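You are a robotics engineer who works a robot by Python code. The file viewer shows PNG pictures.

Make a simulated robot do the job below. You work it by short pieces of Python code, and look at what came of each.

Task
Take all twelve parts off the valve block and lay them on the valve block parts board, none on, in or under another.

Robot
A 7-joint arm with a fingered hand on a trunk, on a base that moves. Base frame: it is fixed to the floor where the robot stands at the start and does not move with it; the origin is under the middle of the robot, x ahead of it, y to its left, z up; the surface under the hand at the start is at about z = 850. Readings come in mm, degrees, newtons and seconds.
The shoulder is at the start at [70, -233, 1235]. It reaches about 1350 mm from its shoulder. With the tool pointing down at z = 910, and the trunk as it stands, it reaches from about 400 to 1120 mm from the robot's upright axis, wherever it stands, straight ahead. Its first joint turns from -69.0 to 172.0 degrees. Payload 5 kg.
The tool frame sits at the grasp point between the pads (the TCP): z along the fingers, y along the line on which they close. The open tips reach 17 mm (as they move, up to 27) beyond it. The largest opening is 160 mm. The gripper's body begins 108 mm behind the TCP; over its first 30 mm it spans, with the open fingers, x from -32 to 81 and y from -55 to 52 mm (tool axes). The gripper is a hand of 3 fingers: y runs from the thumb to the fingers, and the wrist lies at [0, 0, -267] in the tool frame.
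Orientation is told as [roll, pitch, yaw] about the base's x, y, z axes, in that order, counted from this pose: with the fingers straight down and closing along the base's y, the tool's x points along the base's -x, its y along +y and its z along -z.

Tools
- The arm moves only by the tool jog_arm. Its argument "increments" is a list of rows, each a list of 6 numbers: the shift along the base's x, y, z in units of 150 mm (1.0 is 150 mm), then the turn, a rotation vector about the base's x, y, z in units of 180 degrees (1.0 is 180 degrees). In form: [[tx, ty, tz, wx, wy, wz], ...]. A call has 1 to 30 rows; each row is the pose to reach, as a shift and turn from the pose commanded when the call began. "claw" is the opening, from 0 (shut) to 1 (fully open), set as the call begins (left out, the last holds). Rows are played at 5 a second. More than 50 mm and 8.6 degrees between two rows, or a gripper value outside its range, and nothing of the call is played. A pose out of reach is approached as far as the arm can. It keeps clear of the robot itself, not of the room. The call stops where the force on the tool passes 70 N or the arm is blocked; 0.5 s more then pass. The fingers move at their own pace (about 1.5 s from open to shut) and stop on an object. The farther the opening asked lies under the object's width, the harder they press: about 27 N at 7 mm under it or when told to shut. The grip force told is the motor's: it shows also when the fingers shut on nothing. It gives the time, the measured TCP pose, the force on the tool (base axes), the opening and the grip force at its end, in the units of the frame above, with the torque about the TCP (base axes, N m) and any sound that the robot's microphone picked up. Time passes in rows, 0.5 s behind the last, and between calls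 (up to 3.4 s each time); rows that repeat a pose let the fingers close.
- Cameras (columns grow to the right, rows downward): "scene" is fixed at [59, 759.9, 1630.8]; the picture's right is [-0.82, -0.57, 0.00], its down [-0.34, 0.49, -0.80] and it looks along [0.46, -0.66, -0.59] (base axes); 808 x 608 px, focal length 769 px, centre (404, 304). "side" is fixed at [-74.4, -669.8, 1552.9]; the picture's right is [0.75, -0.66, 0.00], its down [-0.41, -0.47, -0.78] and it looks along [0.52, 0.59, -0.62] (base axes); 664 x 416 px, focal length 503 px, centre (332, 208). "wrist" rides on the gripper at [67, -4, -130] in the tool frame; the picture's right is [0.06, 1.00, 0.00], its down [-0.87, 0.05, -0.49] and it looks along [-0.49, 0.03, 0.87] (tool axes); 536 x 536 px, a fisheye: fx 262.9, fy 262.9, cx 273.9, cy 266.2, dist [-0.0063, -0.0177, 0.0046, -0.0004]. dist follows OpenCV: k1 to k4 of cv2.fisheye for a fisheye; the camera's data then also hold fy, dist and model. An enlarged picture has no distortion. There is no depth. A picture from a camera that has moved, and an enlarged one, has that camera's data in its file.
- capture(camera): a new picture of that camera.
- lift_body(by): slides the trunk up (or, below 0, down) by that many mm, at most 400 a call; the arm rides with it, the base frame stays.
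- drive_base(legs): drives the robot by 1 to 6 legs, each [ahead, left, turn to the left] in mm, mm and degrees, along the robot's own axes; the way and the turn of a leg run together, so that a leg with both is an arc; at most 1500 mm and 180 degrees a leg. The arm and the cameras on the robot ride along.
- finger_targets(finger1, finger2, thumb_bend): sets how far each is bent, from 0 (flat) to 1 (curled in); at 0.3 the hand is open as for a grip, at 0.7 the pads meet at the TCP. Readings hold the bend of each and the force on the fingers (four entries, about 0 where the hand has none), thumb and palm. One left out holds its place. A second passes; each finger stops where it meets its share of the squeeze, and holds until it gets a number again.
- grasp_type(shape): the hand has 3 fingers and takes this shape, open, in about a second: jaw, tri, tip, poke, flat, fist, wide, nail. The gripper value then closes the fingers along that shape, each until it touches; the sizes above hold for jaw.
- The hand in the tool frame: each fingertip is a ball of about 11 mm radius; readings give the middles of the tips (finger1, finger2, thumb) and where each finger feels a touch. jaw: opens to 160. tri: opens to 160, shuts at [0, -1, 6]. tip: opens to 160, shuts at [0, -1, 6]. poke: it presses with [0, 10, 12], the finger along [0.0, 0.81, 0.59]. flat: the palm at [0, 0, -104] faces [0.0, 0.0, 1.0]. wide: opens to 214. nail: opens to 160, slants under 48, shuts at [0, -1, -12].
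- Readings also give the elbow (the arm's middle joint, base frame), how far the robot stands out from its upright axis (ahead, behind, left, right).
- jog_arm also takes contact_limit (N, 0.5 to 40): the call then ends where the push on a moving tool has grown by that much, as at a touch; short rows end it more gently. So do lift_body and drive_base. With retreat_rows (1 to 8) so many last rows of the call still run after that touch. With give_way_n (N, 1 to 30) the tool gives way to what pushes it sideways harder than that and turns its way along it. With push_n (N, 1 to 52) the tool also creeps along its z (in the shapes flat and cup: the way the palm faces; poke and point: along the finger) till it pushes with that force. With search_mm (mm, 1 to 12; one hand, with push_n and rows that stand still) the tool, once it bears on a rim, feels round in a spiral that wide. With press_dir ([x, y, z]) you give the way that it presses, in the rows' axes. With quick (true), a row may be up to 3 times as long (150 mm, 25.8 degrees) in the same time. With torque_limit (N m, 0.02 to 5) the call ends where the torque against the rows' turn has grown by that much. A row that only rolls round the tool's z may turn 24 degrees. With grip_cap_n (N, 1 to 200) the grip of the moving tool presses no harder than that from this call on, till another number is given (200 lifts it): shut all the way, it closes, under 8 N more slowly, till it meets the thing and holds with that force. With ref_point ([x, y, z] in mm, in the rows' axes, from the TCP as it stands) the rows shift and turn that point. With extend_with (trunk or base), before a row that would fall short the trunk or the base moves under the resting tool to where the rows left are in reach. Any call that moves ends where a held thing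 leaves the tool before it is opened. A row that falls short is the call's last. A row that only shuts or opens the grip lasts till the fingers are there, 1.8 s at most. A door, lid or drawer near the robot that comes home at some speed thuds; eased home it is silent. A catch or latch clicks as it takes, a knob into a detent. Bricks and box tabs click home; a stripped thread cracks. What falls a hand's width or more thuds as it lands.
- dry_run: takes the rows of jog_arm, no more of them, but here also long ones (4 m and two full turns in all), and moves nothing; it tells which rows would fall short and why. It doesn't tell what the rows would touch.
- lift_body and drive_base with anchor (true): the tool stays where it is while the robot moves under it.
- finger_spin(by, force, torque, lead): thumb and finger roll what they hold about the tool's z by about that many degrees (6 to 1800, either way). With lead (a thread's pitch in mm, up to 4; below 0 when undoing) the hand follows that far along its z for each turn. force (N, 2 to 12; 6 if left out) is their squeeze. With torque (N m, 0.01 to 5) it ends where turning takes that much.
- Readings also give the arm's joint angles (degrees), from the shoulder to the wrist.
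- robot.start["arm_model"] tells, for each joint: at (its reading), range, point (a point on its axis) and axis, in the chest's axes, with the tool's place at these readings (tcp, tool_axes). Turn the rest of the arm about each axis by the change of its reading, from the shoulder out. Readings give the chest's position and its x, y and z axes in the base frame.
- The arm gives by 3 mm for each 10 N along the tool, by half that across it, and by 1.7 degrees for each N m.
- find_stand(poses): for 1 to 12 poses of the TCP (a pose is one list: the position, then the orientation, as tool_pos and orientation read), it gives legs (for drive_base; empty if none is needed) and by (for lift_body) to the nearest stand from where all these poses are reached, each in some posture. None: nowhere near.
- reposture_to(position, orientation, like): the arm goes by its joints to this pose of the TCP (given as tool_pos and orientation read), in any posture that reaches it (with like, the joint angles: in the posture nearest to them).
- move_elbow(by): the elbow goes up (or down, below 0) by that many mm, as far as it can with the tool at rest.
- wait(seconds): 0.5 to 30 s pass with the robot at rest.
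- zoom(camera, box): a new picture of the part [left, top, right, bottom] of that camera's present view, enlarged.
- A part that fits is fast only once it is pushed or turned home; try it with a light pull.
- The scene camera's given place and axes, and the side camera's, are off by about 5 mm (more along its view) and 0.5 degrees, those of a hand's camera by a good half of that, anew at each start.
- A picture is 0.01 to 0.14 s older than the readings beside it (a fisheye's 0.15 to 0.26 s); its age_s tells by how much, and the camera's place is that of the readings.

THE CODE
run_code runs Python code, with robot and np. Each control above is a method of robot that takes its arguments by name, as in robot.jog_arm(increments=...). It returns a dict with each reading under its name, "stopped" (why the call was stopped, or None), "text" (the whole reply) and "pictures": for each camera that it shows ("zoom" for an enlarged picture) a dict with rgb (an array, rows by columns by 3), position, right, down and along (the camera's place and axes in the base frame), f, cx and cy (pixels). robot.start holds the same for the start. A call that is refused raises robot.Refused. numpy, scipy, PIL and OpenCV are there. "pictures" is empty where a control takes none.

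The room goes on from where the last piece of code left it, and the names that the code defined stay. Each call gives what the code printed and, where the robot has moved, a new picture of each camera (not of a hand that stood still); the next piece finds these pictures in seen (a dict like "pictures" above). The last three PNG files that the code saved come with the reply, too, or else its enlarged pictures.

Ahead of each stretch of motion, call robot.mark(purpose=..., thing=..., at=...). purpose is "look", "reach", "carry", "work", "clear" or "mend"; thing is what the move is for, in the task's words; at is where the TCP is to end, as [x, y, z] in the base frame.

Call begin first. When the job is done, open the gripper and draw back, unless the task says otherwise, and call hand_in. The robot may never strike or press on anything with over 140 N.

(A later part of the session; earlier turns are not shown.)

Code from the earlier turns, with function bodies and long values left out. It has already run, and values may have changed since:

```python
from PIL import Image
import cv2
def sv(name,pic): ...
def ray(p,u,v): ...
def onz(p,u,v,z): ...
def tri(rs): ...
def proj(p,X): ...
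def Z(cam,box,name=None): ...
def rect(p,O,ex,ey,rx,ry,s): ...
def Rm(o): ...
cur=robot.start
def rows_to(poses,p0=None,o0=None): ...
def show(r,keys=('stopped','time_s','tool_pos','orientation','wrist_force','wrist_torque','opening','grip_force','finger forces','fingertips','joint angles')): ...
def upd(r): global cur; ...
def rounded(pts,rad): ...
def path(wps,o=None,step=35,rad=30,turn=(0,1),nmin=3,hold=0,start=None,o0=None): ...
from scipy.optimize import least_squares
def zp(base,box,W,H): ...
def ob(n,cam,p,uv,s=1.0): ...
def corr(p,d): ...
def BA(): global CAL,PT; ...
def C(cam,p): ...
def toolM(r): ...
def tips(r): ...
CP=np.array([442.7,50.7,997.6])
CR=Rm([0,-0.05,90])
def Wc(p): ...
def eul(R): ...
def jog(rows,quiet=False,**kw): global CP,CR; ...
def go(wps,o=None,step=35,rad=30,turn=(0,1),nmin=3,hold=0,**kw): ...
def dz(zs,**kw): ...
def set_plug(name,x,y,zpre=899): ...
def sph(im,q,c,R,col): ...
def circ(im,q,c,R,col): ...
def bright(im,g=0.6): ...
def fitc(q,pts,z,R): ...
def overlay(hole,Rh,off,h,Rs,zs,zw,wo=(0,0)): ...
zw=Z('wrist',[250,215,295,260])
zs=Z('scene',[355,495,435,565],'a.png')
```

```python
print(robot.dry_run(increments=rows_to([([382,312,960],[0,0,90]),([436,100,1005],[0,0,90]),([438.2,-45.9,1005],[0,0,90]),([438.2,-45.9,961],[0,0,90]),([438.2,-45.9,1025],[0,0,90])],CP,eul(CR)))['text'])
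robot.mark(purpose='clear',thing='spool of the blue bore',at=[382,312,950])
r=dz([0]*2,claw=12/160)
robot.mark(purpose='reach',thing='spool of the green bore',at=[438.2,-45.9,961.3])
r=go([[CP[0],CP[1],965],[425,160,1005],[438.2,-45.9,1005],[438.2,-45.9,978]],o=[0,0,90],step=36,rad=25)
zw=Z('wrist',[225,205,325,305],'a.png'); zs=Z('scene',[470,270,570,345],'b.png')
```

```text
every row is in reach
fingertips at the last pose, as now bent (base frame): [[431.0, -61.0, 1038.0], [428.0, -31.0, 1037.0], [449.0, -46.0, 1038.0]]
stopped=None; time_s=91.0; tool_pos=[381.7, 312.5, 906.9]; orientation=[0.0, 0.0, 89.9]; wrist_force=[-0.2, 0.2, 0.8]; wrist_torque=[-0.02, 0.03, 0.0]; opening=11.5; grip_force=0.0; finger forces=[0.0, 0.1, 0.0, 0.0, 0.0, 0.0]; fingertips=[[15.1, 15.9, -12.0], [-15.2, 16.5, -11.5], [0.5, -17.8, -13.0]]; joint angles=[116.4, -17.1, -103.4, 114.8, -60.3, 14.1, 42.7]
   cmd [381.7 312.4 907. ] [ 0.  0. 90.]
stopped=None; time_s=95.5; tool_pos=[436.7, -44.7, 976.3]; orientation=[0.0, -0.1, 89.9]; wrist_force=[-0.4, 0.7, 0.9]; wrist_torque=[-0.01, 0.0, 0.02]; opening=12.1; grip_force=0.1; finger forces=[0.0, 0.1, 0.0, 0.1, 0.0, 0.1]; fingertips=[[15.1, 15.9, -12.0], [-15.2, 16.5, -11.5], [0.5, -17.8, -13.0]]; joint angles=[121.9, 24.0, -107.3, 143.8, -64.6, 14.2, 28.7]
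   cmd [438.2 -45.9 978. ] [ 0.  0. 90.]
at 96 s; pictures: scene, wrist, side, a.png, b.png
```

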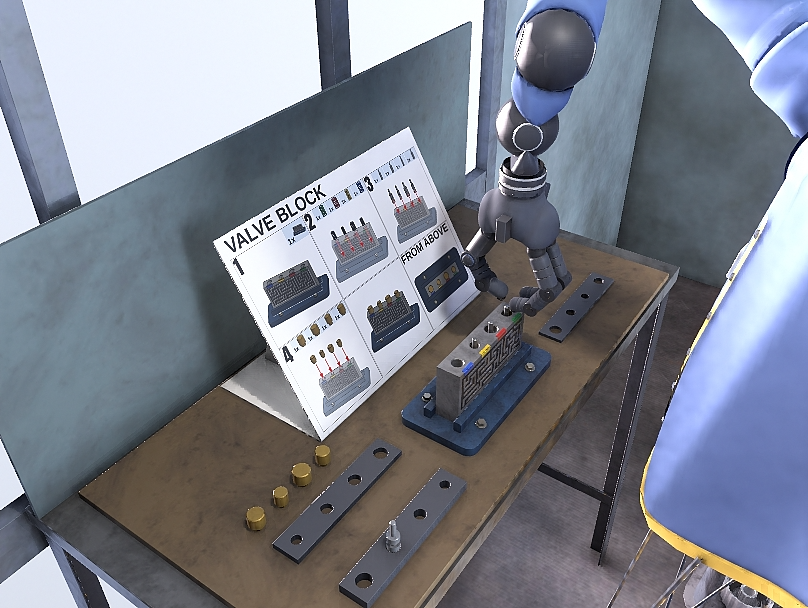

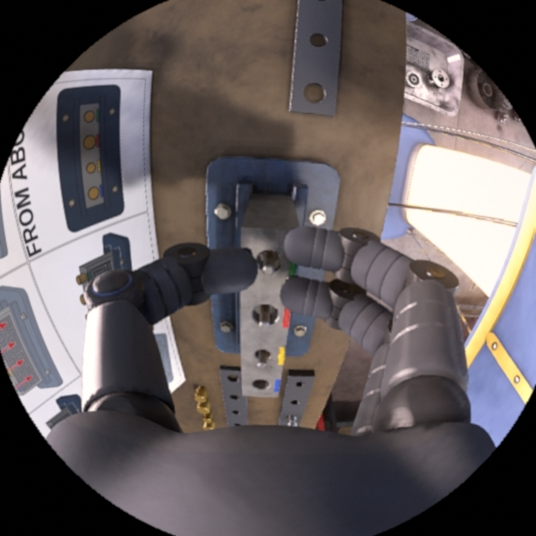

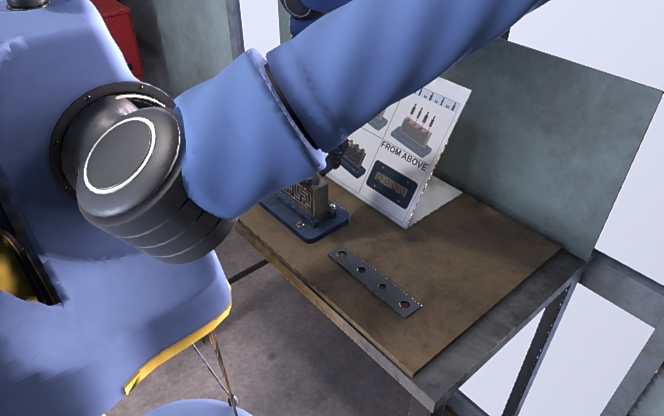

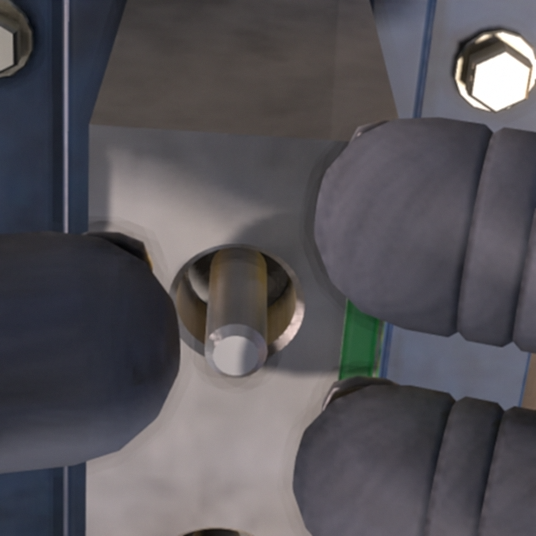

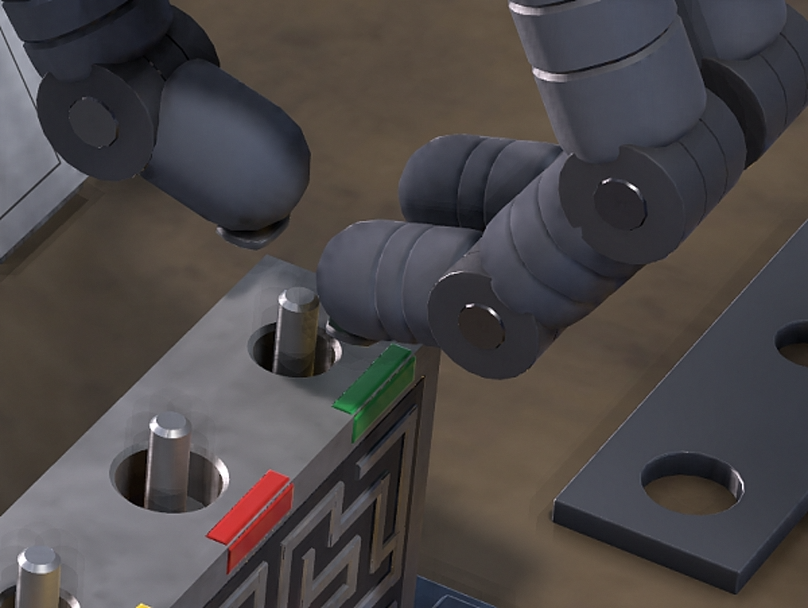

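```python
def stem_fix(zw,top,bore):
    q=Wc(zw); e=(CP[2]-cur['tool_pos'][2])*0.6
    t=onz(q,*top,977.7+e); b=onz(q,*bore,966+e); print('stem',t,'bore',b)
    return np.array([t[0]-1.3,t[1]-6.7])-CP[:2]
def touch_block(d,z_end=959.5):
    z0=CP[2]; zs_=[z for z in (972,967,964.5,963,961.8,960.6,z_end) if z<z0-1]
    return jog([[d[0]/150,d[1]/150,(z-z0)/150,0,0,0] for z in zs_],contact_limit=2.5)
d=stem_fix(zw,(236,352),(237,303)); print(d)
r=touch_block(d)
zw=Z('wrist',[225,205,325,305],'a.png')
```

```text
stem [440.  -37.6 978.7] bore [440.1 -37.6 967. ]
[0.5 1.6]
stopped=stopped in row 7: the force on the tool changed by as much as was asked; the commanded pose now lies on the row's line, as far along as the tool got; time_s=97.7; tool_pos=[440.1, -42.8, 959.6]; orientation=[0.1, -0.1, 89.9]; wrist_force=[0.4, -0.6, 1.8]; wrist_torque=[0.0, 0.02, 0.04]; opening=12.2; grip_force=0.1; finger forces=[0.3, 0.9, 0.0, 0.1, 0.6, 0.0]; fingertips=[[15.1, 15.9, -12.0], [-15.6, 16.4, -11.8], [0.5, -17.8, -13.0]]; joint angles=[120.1, 23.3, -108.2, 143.4, -64.7, 12.0, 28.5]
   > touch: [-, [-15.1, 16.9, -0.5], [-0.1, -17.0, -2.2]]
   cmd [438.7 -44.3 959.6] [ 0.  0. 90.]
at 98 s; pictures: scene, wrist, side, a.png
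```

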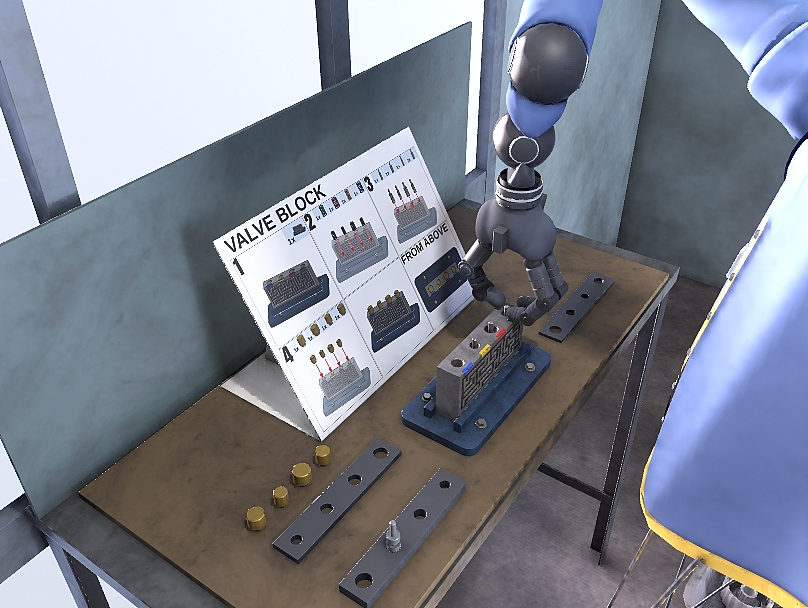

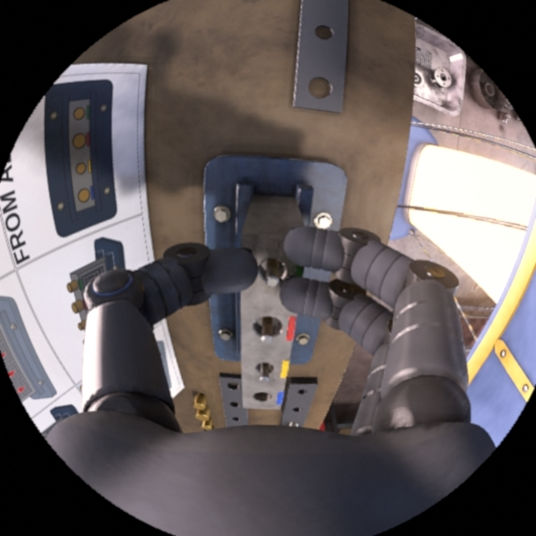

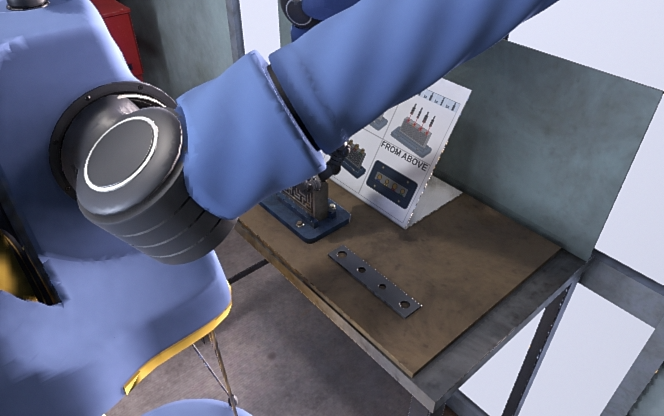

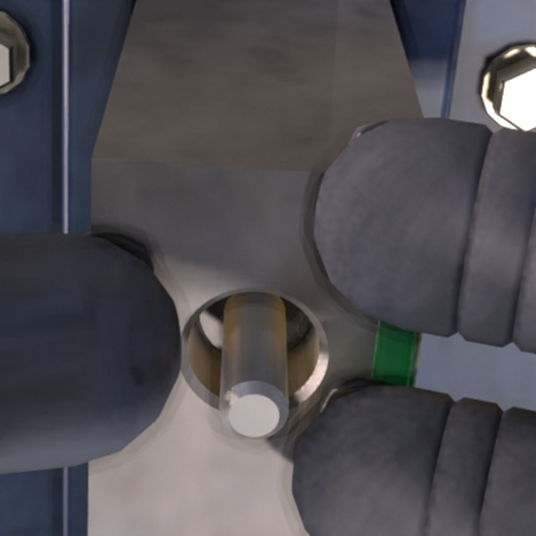

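```python
def pinch_lift(u,v,name,dest):
    dx=-(u-243)/9.5; dy=(v-423)/9.5
    r=jog([[dx/150,dy/150,0.3/150,0,0,0]]*3,claw=0,grip_cap_n=8)
    f=r['finger forces']
    if min(f[1],f[4])<1.5: return False
    robot.mark(purpose='carry',thing=name,at=dest)
    r=dz((2,5,9,14,19,24,29,34,39,44,49,54,59),contact_limit=8)
    f=r['finger forces']; return min(f[1],f[4])>1.5 and not r['stopped']
ok=pinch_lift(254,411,'spool of the green bore',[381.3,257.5,907]); print(ok)
zw=Z('wrist',[225,185,325,305],'a.png'); zs=Z('scene',[450,230,580,335],'b.png')
```

```text
stopped=None; time_s=98.8; tool_pos=[438.6, -44.3, 960.7]; orientation=[0.1, -0.1, 89.9]; wrist_force=[-1.4, 0.5, 0.6]; wrist_torque=[-0.01, 0.03, 0.02]; opening=0.5; grip_force=8.1; finger forces=[0.1, 3.1, 0.0, 0.0, 2.0, 0.0]; fingertips=[[15.1, 8.9, -11.7], [-14.4, 10.3, -12.3], [0.4, -11.8, -13.4]]; joint angles=[120.2, 23.5, -108.2, 143.7, -64.8, 12.0, 28.5]
   > touch: [-, [-9.3, 4.1, -4.1], [-7.0, -3.8, -8.5]]
   cmd [437.5 -45.5 959.9] [ 0.  0. 90.]
stopped=None; time_s=101.7; tool_pos=[438.1, -46.4, 1021.6]; orientation=[0.0, -0.1, 89.9]; wrist_force=[-0.3, 0.3, 0.2]; wrist_torque=[0.05, 0.0, -0.06]; opening=0.1; grip_force=8.4; finger forces=[0.1, 5.0, 0.0, 0.1, 5.0, 0.1]; fingertips=[[15.2, 7.0, -13.3], [-14.8, 11.1, -10.7], [0.4, -11.8, -13.4]]; joint angles=[125.7, 25.7, -104.1, 143.3, -65.3, 20.4, 28.3]
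   > touch: [-, [-8.7, 3.0, -5.5], [-8.1, -3.5, -4.7]]
   cmd [ 437.5  -45.5 1018.9] [ 0.  0. 90.]
True
at 102 s; pictures: scene, wrist, side, a.png, b.png
```

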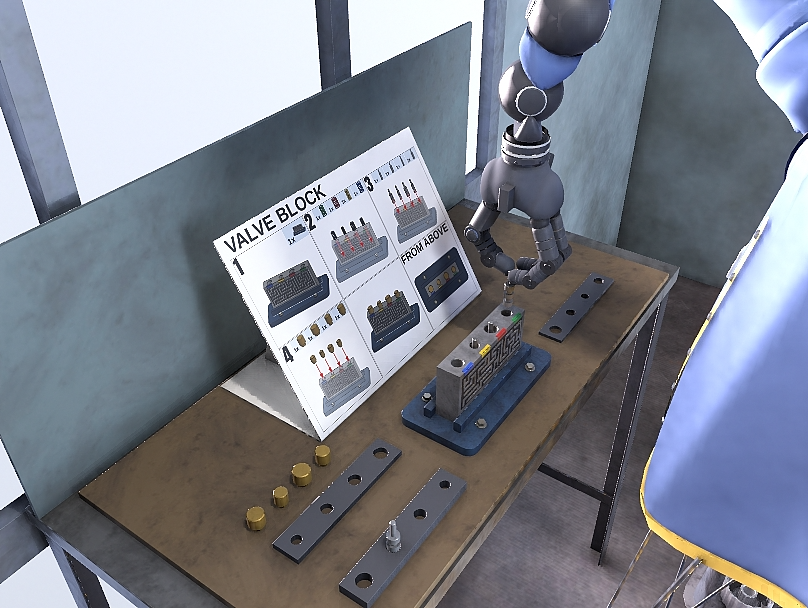

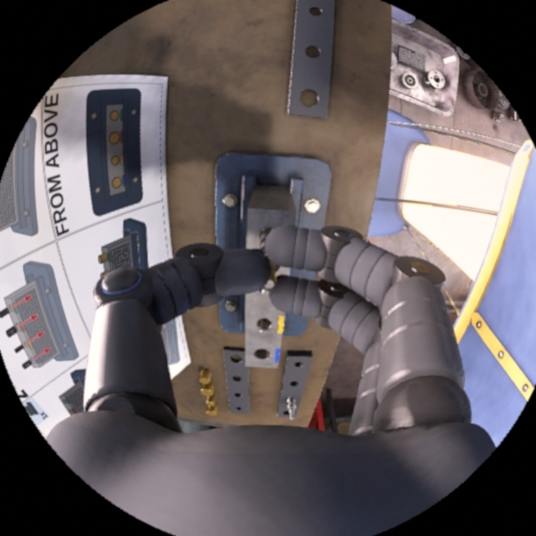

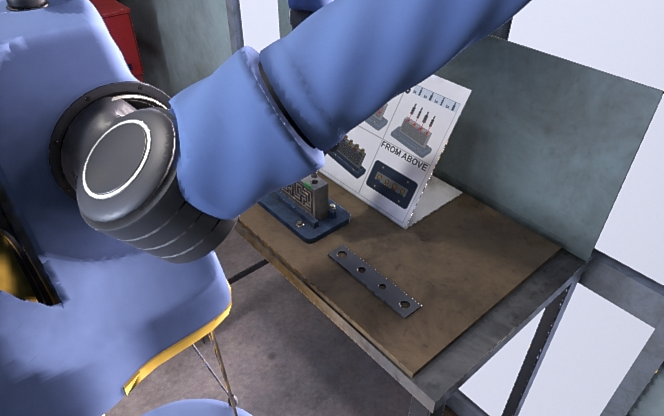

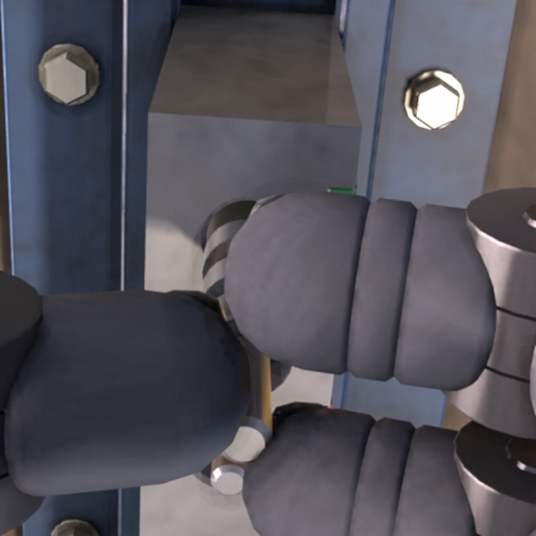

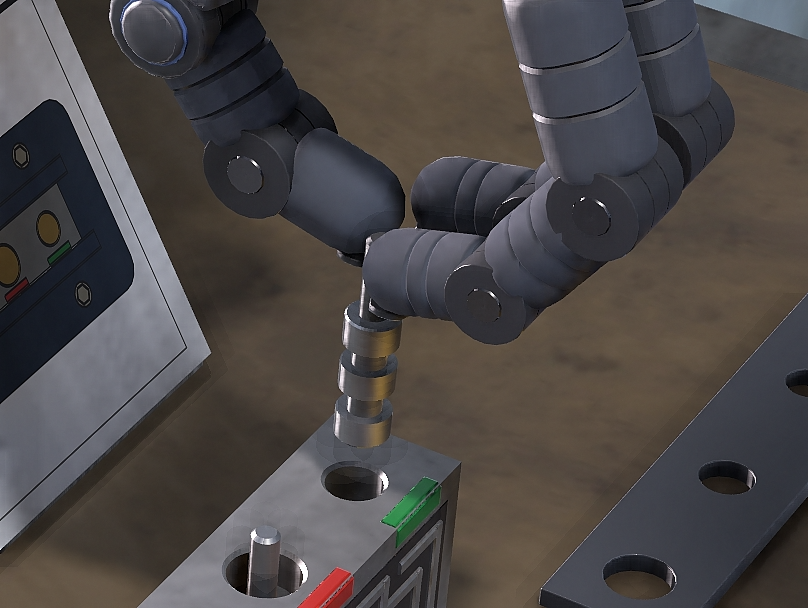

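```python
robot.mark(purpose='carry',thing='spool of the green bore',at=[380.4,260.9,907])
r=go([[436,-35,1032],[425,150,1028],[380.4,260.9,975],[380.4,260.9,924]],o=[0,0,90],step=28,rad=40)
zs=Z('scene',[397,487,447,532]); zw=Z('wrist',[250,215,295,260])
overlay('B2',8,(0,0),3,6.9,zs,zw)
```

```text
stopped=None; time_s=106.5; tool_pos=[380.7, 260.7, 926.2]; orientation=[0.0, -0.1, 89.9]; wrist_force=[0.9, 0.7, -0.3]; wrist_torque=[-0.03, 0.01, -0.01]; opening=0.1; grip_force=7.8; finger forces=[0.0, 4.7, 0.1, 0.1, 4.8, 0.0]; fingertips=[[15.0, 6.7, -15.0], [-14.8, 8.9, -11.9], [-0.1, -12.0, -12.7]]; joint angles=[117.7, -12.0, -102.3, 121.2, -60.6, 13.8, 44.0]
   > touch: [-, [-9.3, 2.8, -8.7], [-6.6, -3.5, -8.6]]
   cmd [380.4 260.9 924. ] [ 0.  0. 90.]
at 107 s; pictures: scene, wrist, side, a.png, b.png
```

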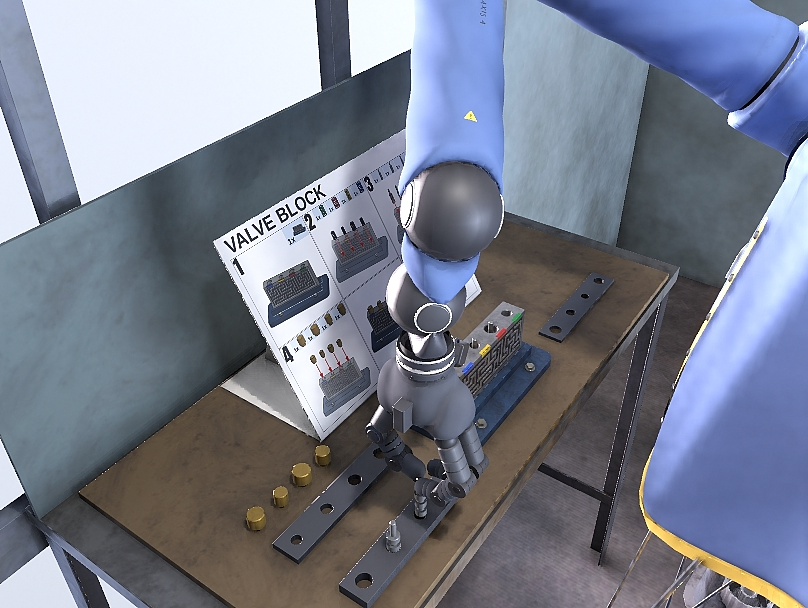

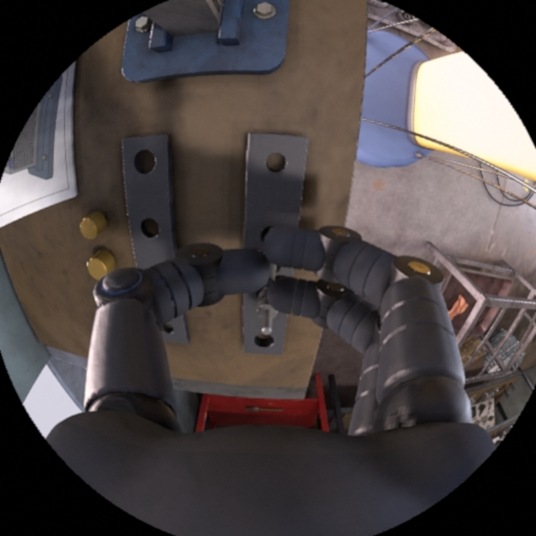

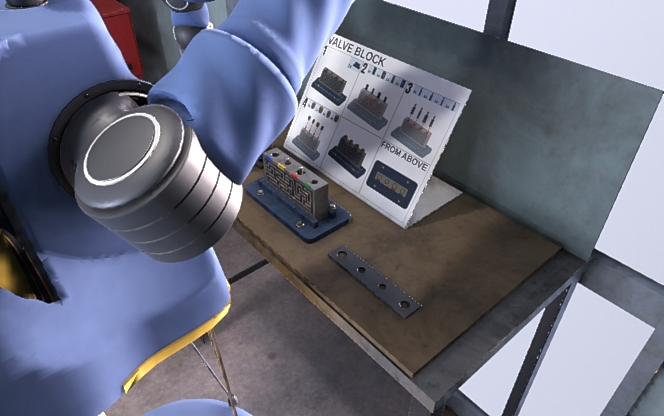

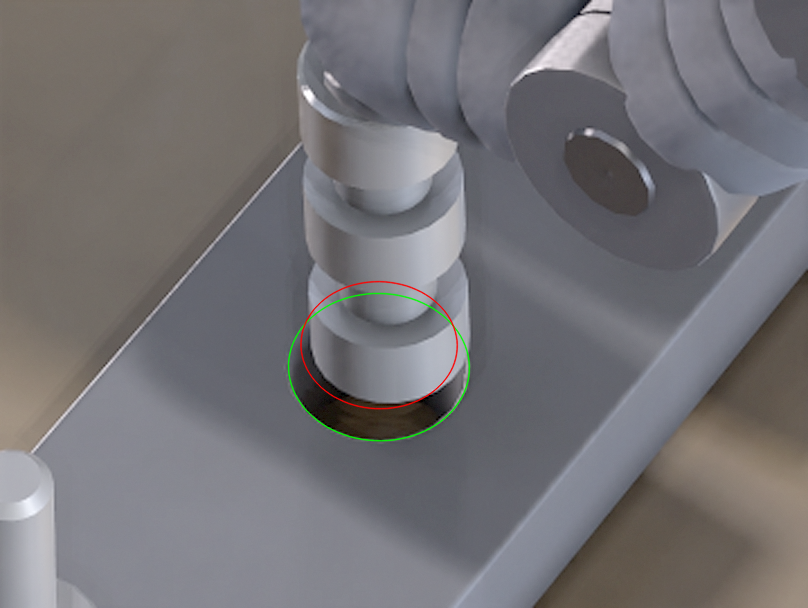

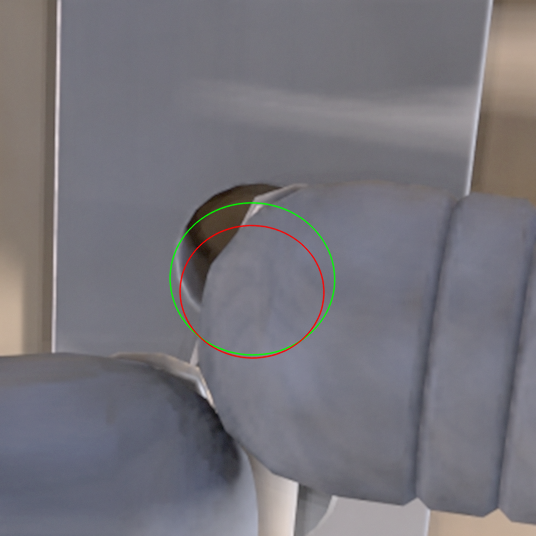

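```python
r=go([[CP[0]+1.6,CP[1]-0.5,CP[2]-3.5]],step=3,nmin=3)
zs=Z('scene',[397,487,447,532]); zw=Z('wrist',[250,215,295,260])
overlay('B2',8,(0,0),1.5,6.9,zs,zw)
```

```text
stopped=None; time_s=107.5; tool_pos=[381.8, 260.6, 922.9]; orientation=[0.2, 0.0, 89.8]; wrist_force=[0.0, -0.8, 0.0]; wrist_torque=[-0.05, 0.02, -0.01]; opening=0.1; grip_force=7.2; finger forces=[0.1, 4.7, 0.0, 0.0, 4.8, 0.0]; fingertips=[[15.0, 6.7, -15.0], [-14.8, 8.9, -11.9], [-0.1, -12.0, -12.7]]; joint angles=[117.3, -12.0, -102.8, 121.1, -60.5, 13.4, 43.8]
   > touch: [-, [-10.2, 1.6, -8.8], [-7.3, -4.0, -9.3]]
   cmd [382.  260.4 920.5] [ 0.  0. 90.]
at 108 s; pictures: scene, wrist, side, a.png, b.png
```

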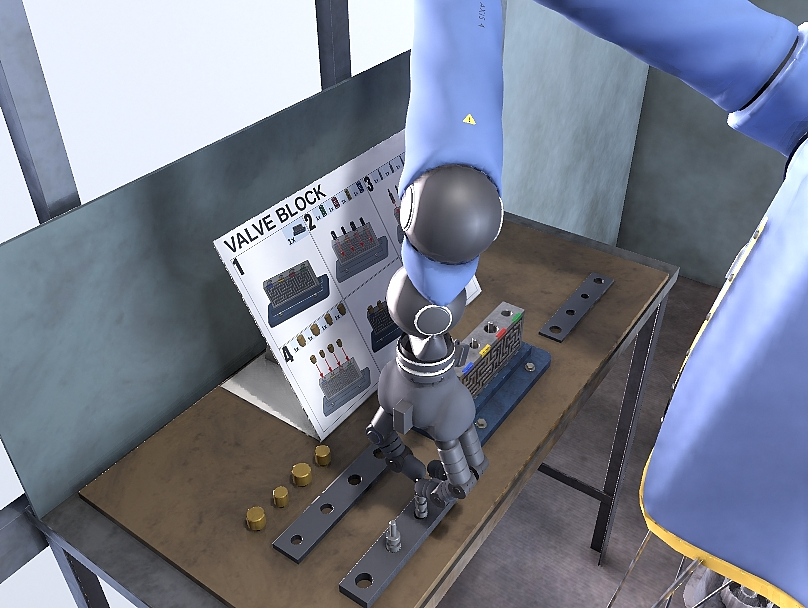

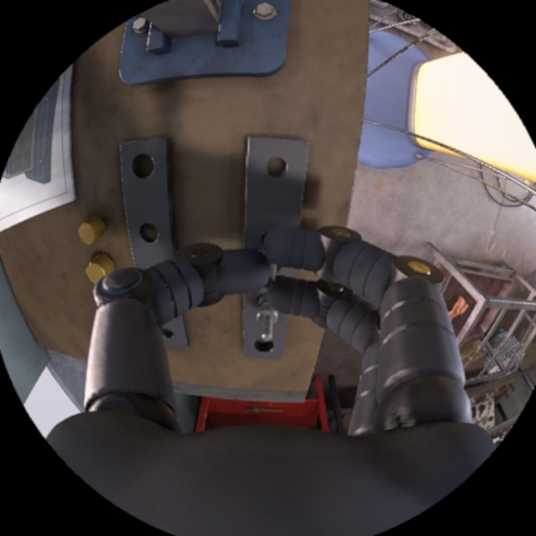

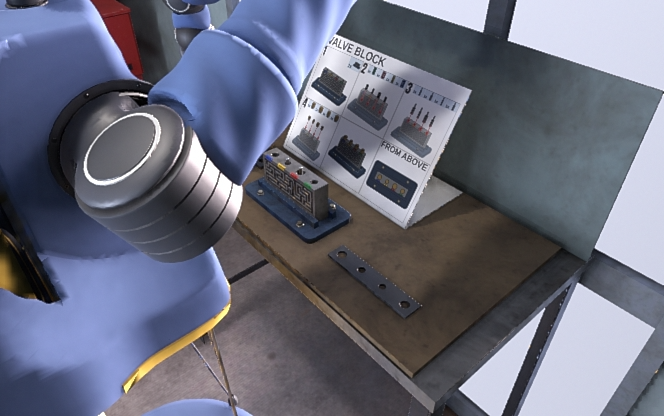

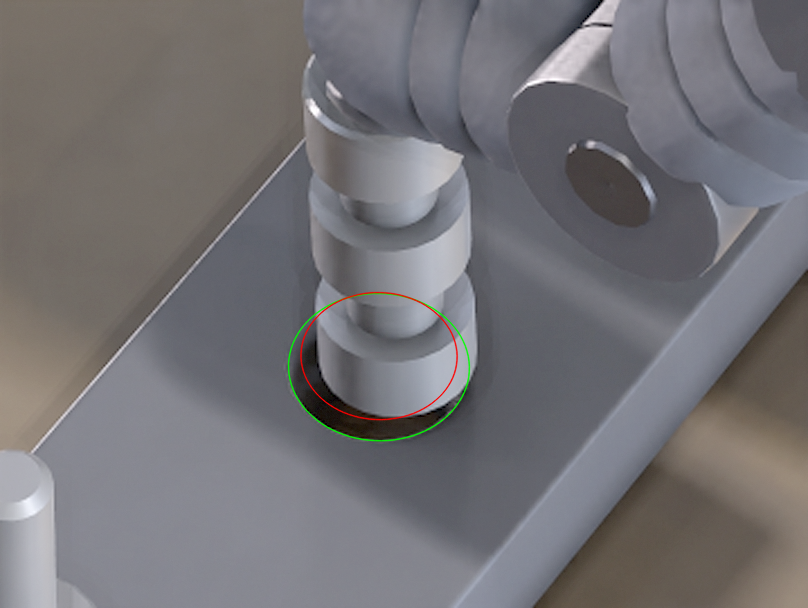

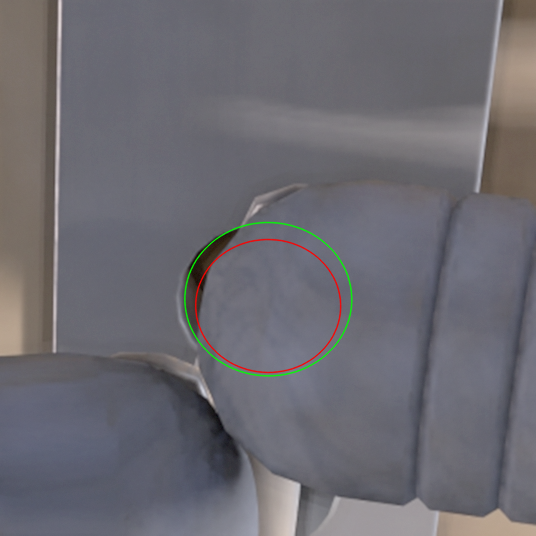

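```python
r=go([[CP[0]+1.4,CP[1]+1.0,CP[2]-0.5]],step=3,nmin=2)
zs=Z('scene',[397,487,447,532]); zw=Z('wrist',[250,215,295,260])
overlay('B2',8,(0,0),1.5,6.9,zs,zw)
```

```text
stopped=None; time_s=108.2; tool_pos=[383.3, 262.5, 922.9]; orientation=[0.2, 0.0, 89.8]; wrist_force=[-0.5, -0.6, 0.2]; wrist_torque=[0.0, 0.02, 0.01]; opening=0.1; grip_force=8.3; finger forces=[0.1, 4.8, 0.1, 0.0, 4.8, 0.1]; fingertips=[[15.0, 6.7, -15.0], [-14.8, 8.9, -11.9], [-0.1, -12.0, -12.7]]; joint angles=[117.3, -12.0, -102.8, 120.9, -60.5, 13.5, 43.6]
   > touch: [-, [-9.7, 1.9, -9.5], [-6.7, -3.8, -9.1]]
   cmd [383.4 261.4 920. ] [ 0.  0. 90.]
at 108 s; pictures: scene, wrist, side, a.png, b.png
```

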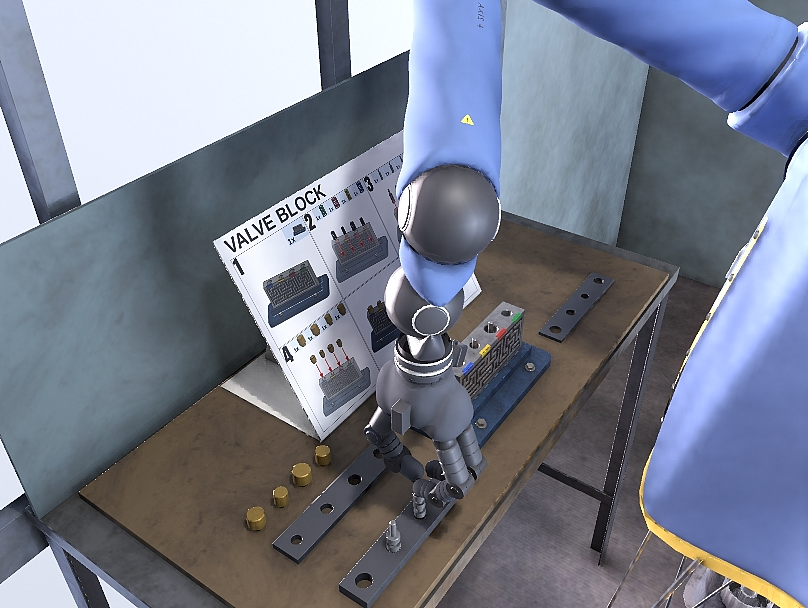

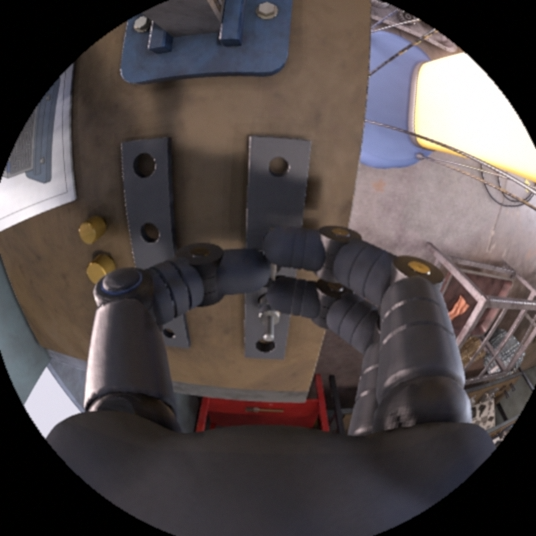

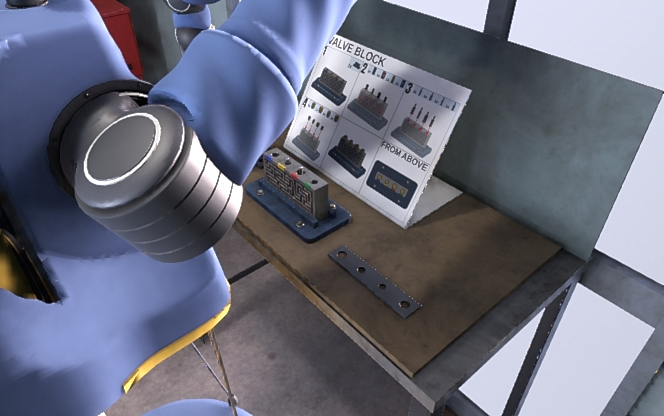

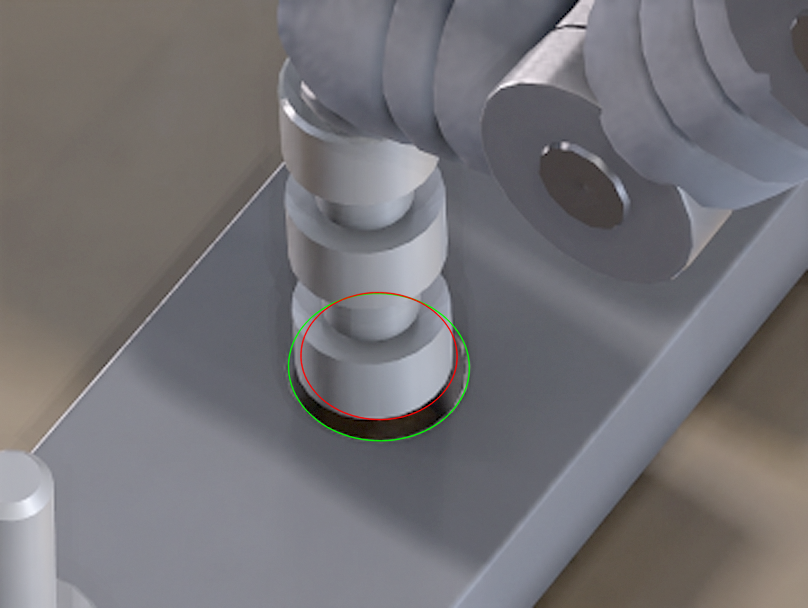

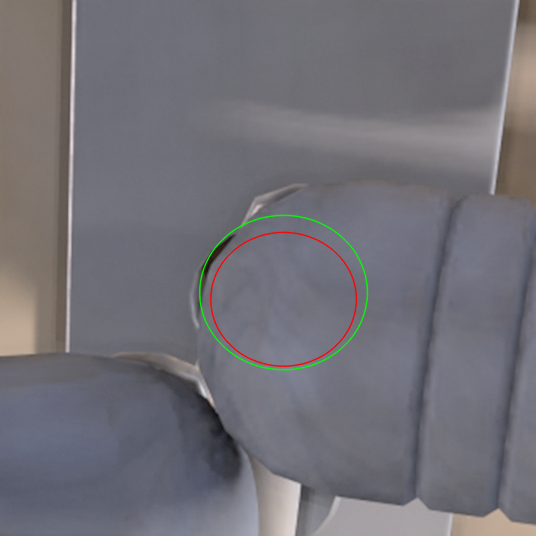

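```python
def insert(dx=0,dy=0,depth=17.5):
    return jog([[(dx*k)/150,(dy*k)/150,-z/150,0,0,0] for k,z in ((0.2,2.5),(0.3,5),(0.5,8),(0.7,11),(0.9,13.5),(1,15.5),(1,depth))],contact_limit=2)
r=insert(-0.8,-0.3)
zs=Z('scene',[380,460,460,530],'a.png')
```

```text
stopped=stopped in row 7: the force on the tool changed by as much as was asked; the commanded pose now lies on the row's line, as far along as the tool got; time_s=110.2; tool_pos=[381.9, 262.1, 906.6]; orientation=[0.1, 0.0, 89.8]; wrist_force=[-0.9, 0.5, -0.4]; wrist_torque=[-0.02, 0.01, -0.01]; opening=0.1; grip_force=8.2; finger forces=[0.0, 5.6, 0.0, 0.1, 6.0, 0.0]; fingertips=[[15.0, 6.7, -15.0], [-14.8, 8.9, -11.9], [-0.1, -12.0, -12.7]]; joint angles=[116.1, -12.7, -103.9, 120.9, -60.3, 11.9, 43.8]
   > touch: [-, [-9.6, 3.1, -10.5], [-7.0, -3.4, -7.0]]
   cmd [382.7 261.1 906.6] [ 0.  0. 90.]
at 110 s; pictures: scene, wrist, side, a.png
```

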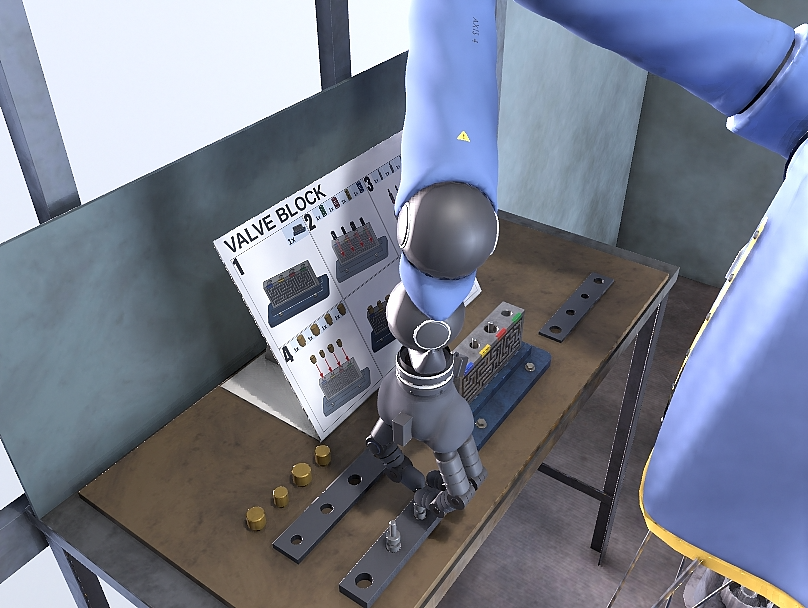

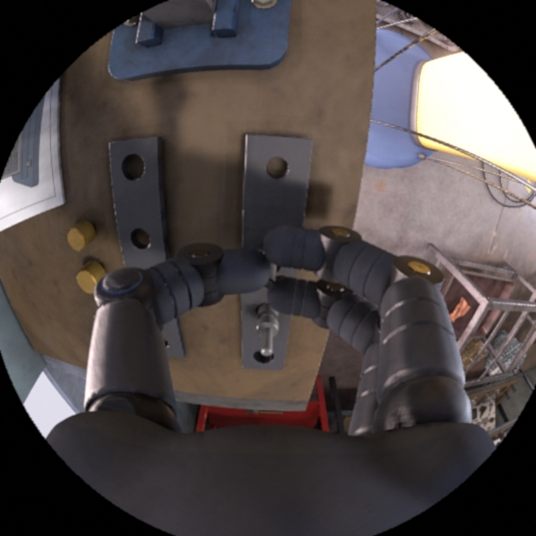

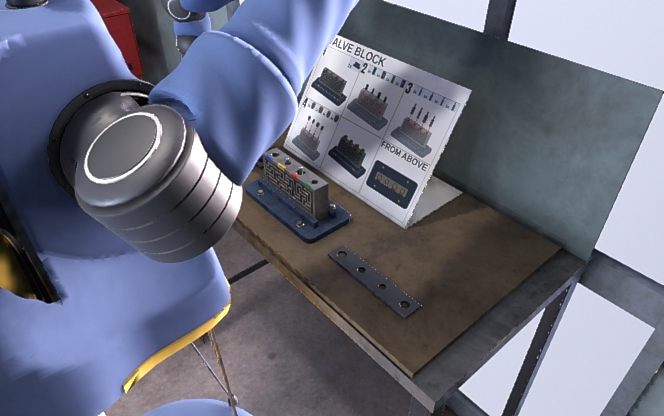

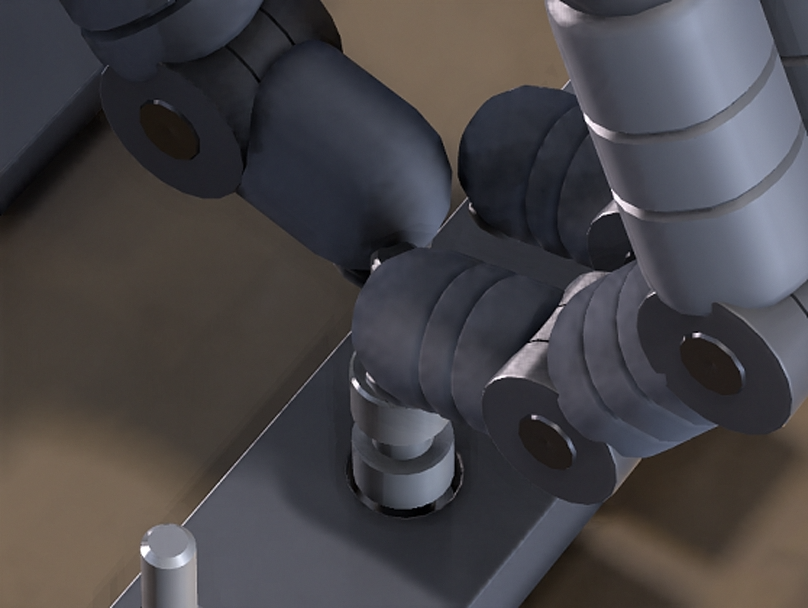

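```python
robot.mark(purpose='clear',thing='spool of the green bore',at=[382,261,950])
r=dz([0]*2,claw=12/160,quiet=True)
robot.mark(purpose='reach',thing='spool of the red bore',at=[438.3,-1.4,961])
r=go([[CP[0],CP[1],965],[425,160,1005],[438.3,-1.4,1003],[438.3,-1.4,978]],o=[0,0,90],step=36,rad=25)
zw=Z('wrist',[225,205,325,305],'a.png')
```

```text
stopped=None; time_s=115.5; tool_pos=[437.9, 0.3, 977.7]; orientation=[0.1, -0.1, 89.7]; wrist_force=[0.1, 0.0, -0.3]; wrist_torque=[0.02, -0.04, 0.02]; opening=12.1; grip_force=0.0; finger forces=[0.1, 0.0, 0.1, 0.0, 0.0, 0.1]; fingertips=[[14.4, 16.2, -11.7], [-15.5, 17.0, -11.7], [-0.4, -17.5, -12.8]]; joint angles=[121.5, 18.6, -105.9, 140.8, -63.7, 14.7, 31.6]
   cmd [438.3  -1.4 978. ] [ 0.  0. 90.]
at 116 s; pictures: scene, wrist, side, a.png
```

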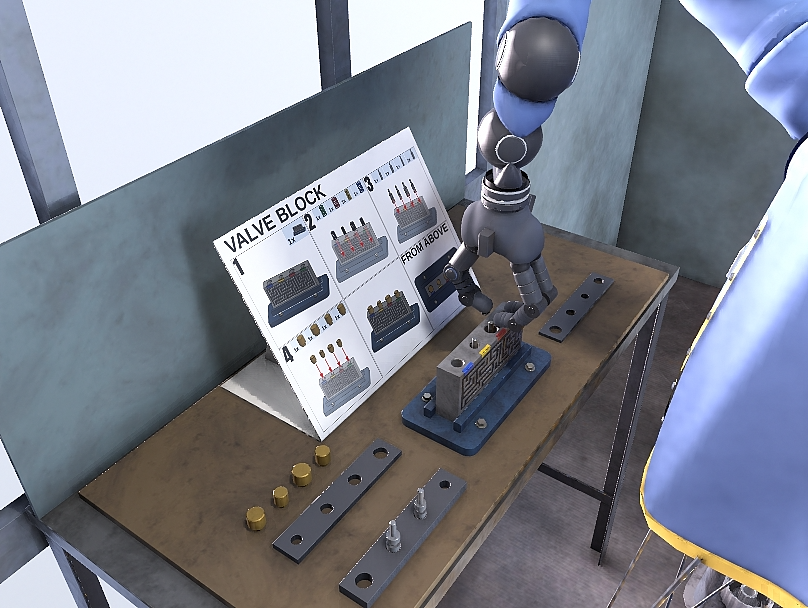

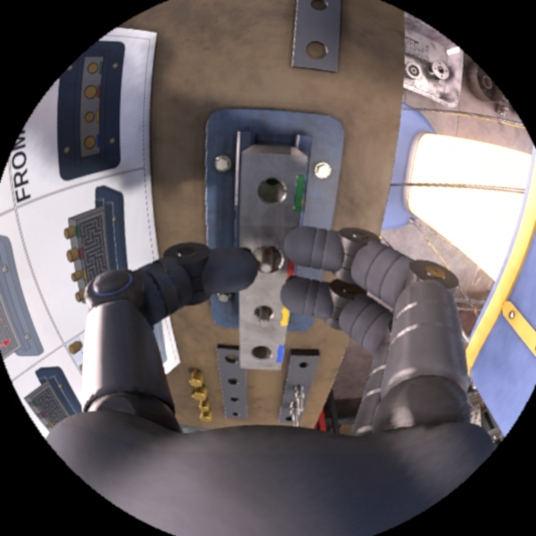

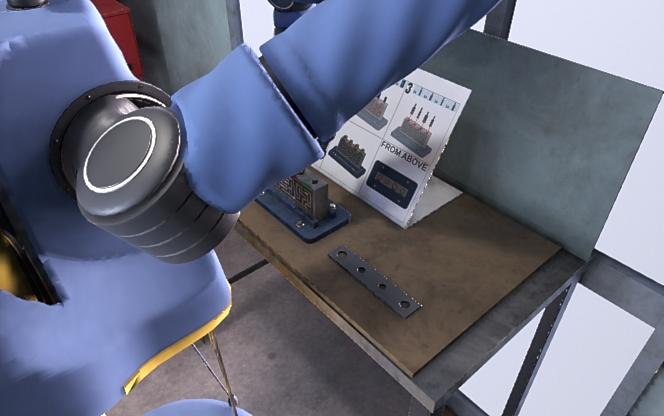

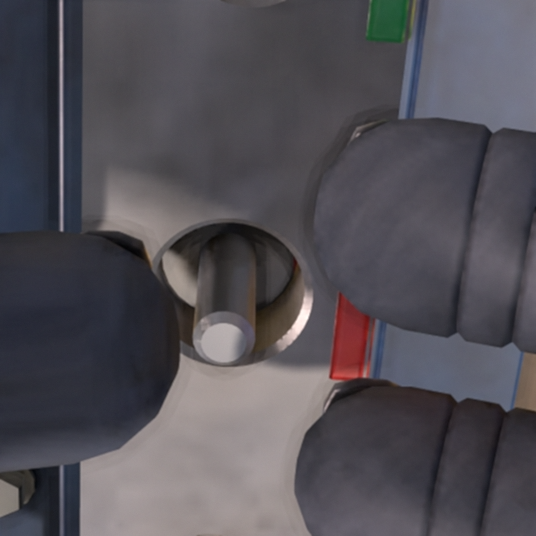

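```python
r=touch_block([0.7,-1.0])
zw=Z('wrist',[225,205,325,305],'a.png'); p=Z('wrist',[245,160,305,220]); Image.fromarray(bright(p['rgb'],0.5)).save('b.png')
```

```text
stopped=None; time_s=117.4; tool_pos=[440.1, -1.2, 960.4]; orientation=[0.1, -0.1, 89.9]; wrist_force=[-0.4, 0.3, 2.2]; wrist_torque=[-0.05, -0.02, 0.03]; opening=12.6; grip_force=0.1; finger forces=[0.0, 0.2, 0.1, 0.0, 1.4, 0.0]; fingertips=[[14.4, 16.2, -11.7], [-15.5, 17.0, -11.7], [-0.4, -17.5, -12.8]]; joint angles=[119.8, 18.2, -107.0, 140.8, -63.8, 12.3, 31.3]
   > touch: [-, -, [0.2, -18.5, -2.1]]
   cmd [439.   -2.4 959.5] [ 0.  0. 90.]
at 117 s; pictures: scene, wrist, side, a.png, b.png
```

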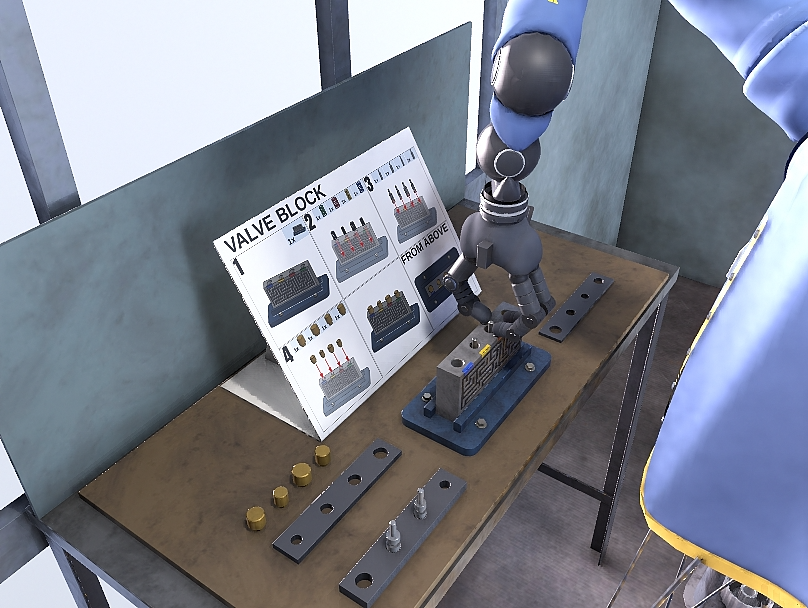

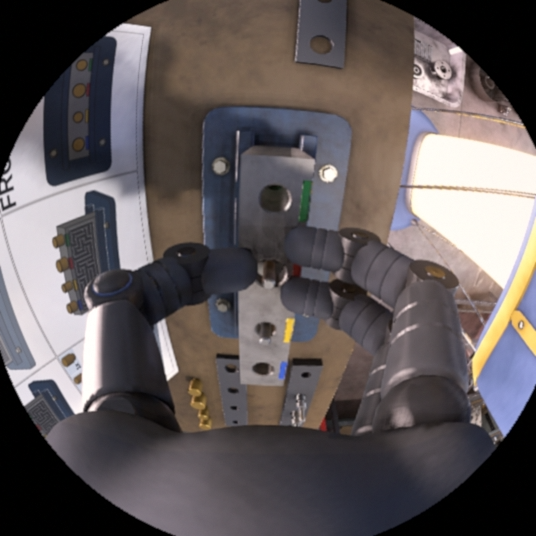

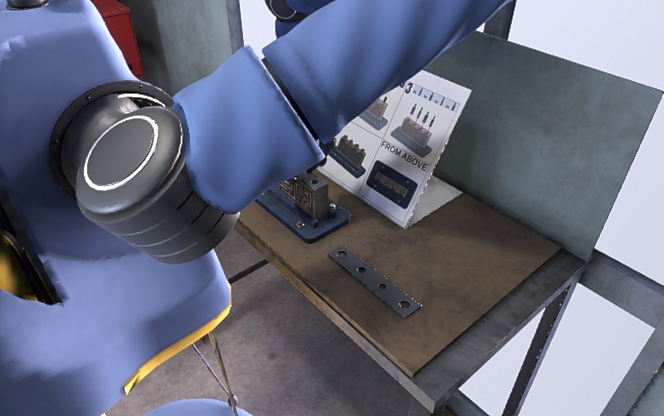

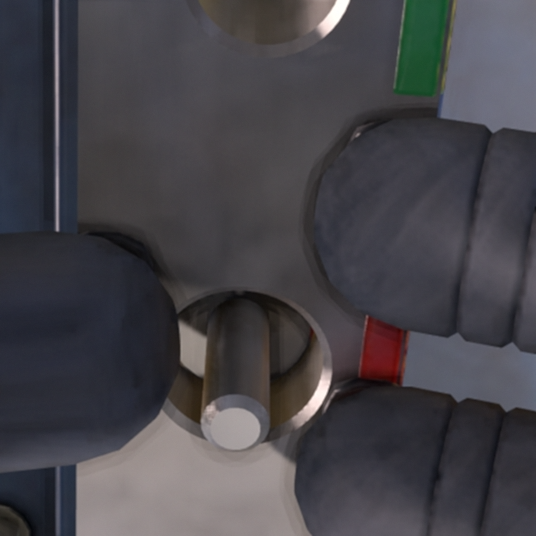

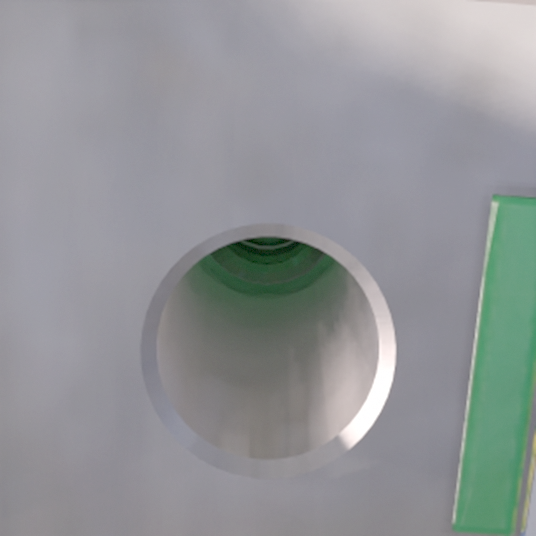

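```python
ok=pinch_lift(239,423,'spool of the red bore',[383,369,907]); print(ok)
zw=Z('wrist',[225,185,325,305],'a.png'); zs=Z('scene',[430,245,560,350],'b.png')
```

```text
stopped=None; time_s=118.5; tool_pos=[440.0, -1.3, 960.2]; orientation=[0.2, -0.1, 89.9]; wrist_force=[-1.1, 0.6, 1.8]; wrist_torque=[0.01, -0.01, 0.01]; opening=0.6; grip_force=7.9; finger forces=[0.0, 3.4, 0.0, 0.1, 2.3, 0.0]; fingertips=[[15.1, 9.0, -13.2], [-15.0, 10.4, -11.5], [0.4, -11.5, -14.2]]; joint angles=[119.8, 18.3, -107.1, 140.8, -63.8, 12.3, 31.3]
   > touch: [-, [-12.6, 5.5, -6.4], [-5.6, -3.8, -7.1]]
   cmd [439.4  -2.4 959.8] [ 0.  0. 90.]
stopped=None; time_s=121.5; tool_pos=[439.3, -1.5, 1019.3]; orientation=[0.1, -0.1, 89.9]; wrist_force=[-0.7, -0.1, 0.1]; wrist_torque=[0.02, -0.03, 0.02]; opening=0.0; grip_force=7.8; finger forces=[0.0, 0.0, 0.0, 0.1, 0.1, 0.0]; fingertips=[[15.4, 5.7, -12.7], [-15.2, 5.8, -13.2], [-1.3, -7.1, -14.1]]; joint angles=[124.7, 20.3, -103.0, 140.4, -64.4, 20.1, 31.1]
   cmd [ 439.4   -2.4 1018.8] [ 0.  0. 90.]
False
at 122 s; pictures: scene, wrist, side, a.png, b.png
```

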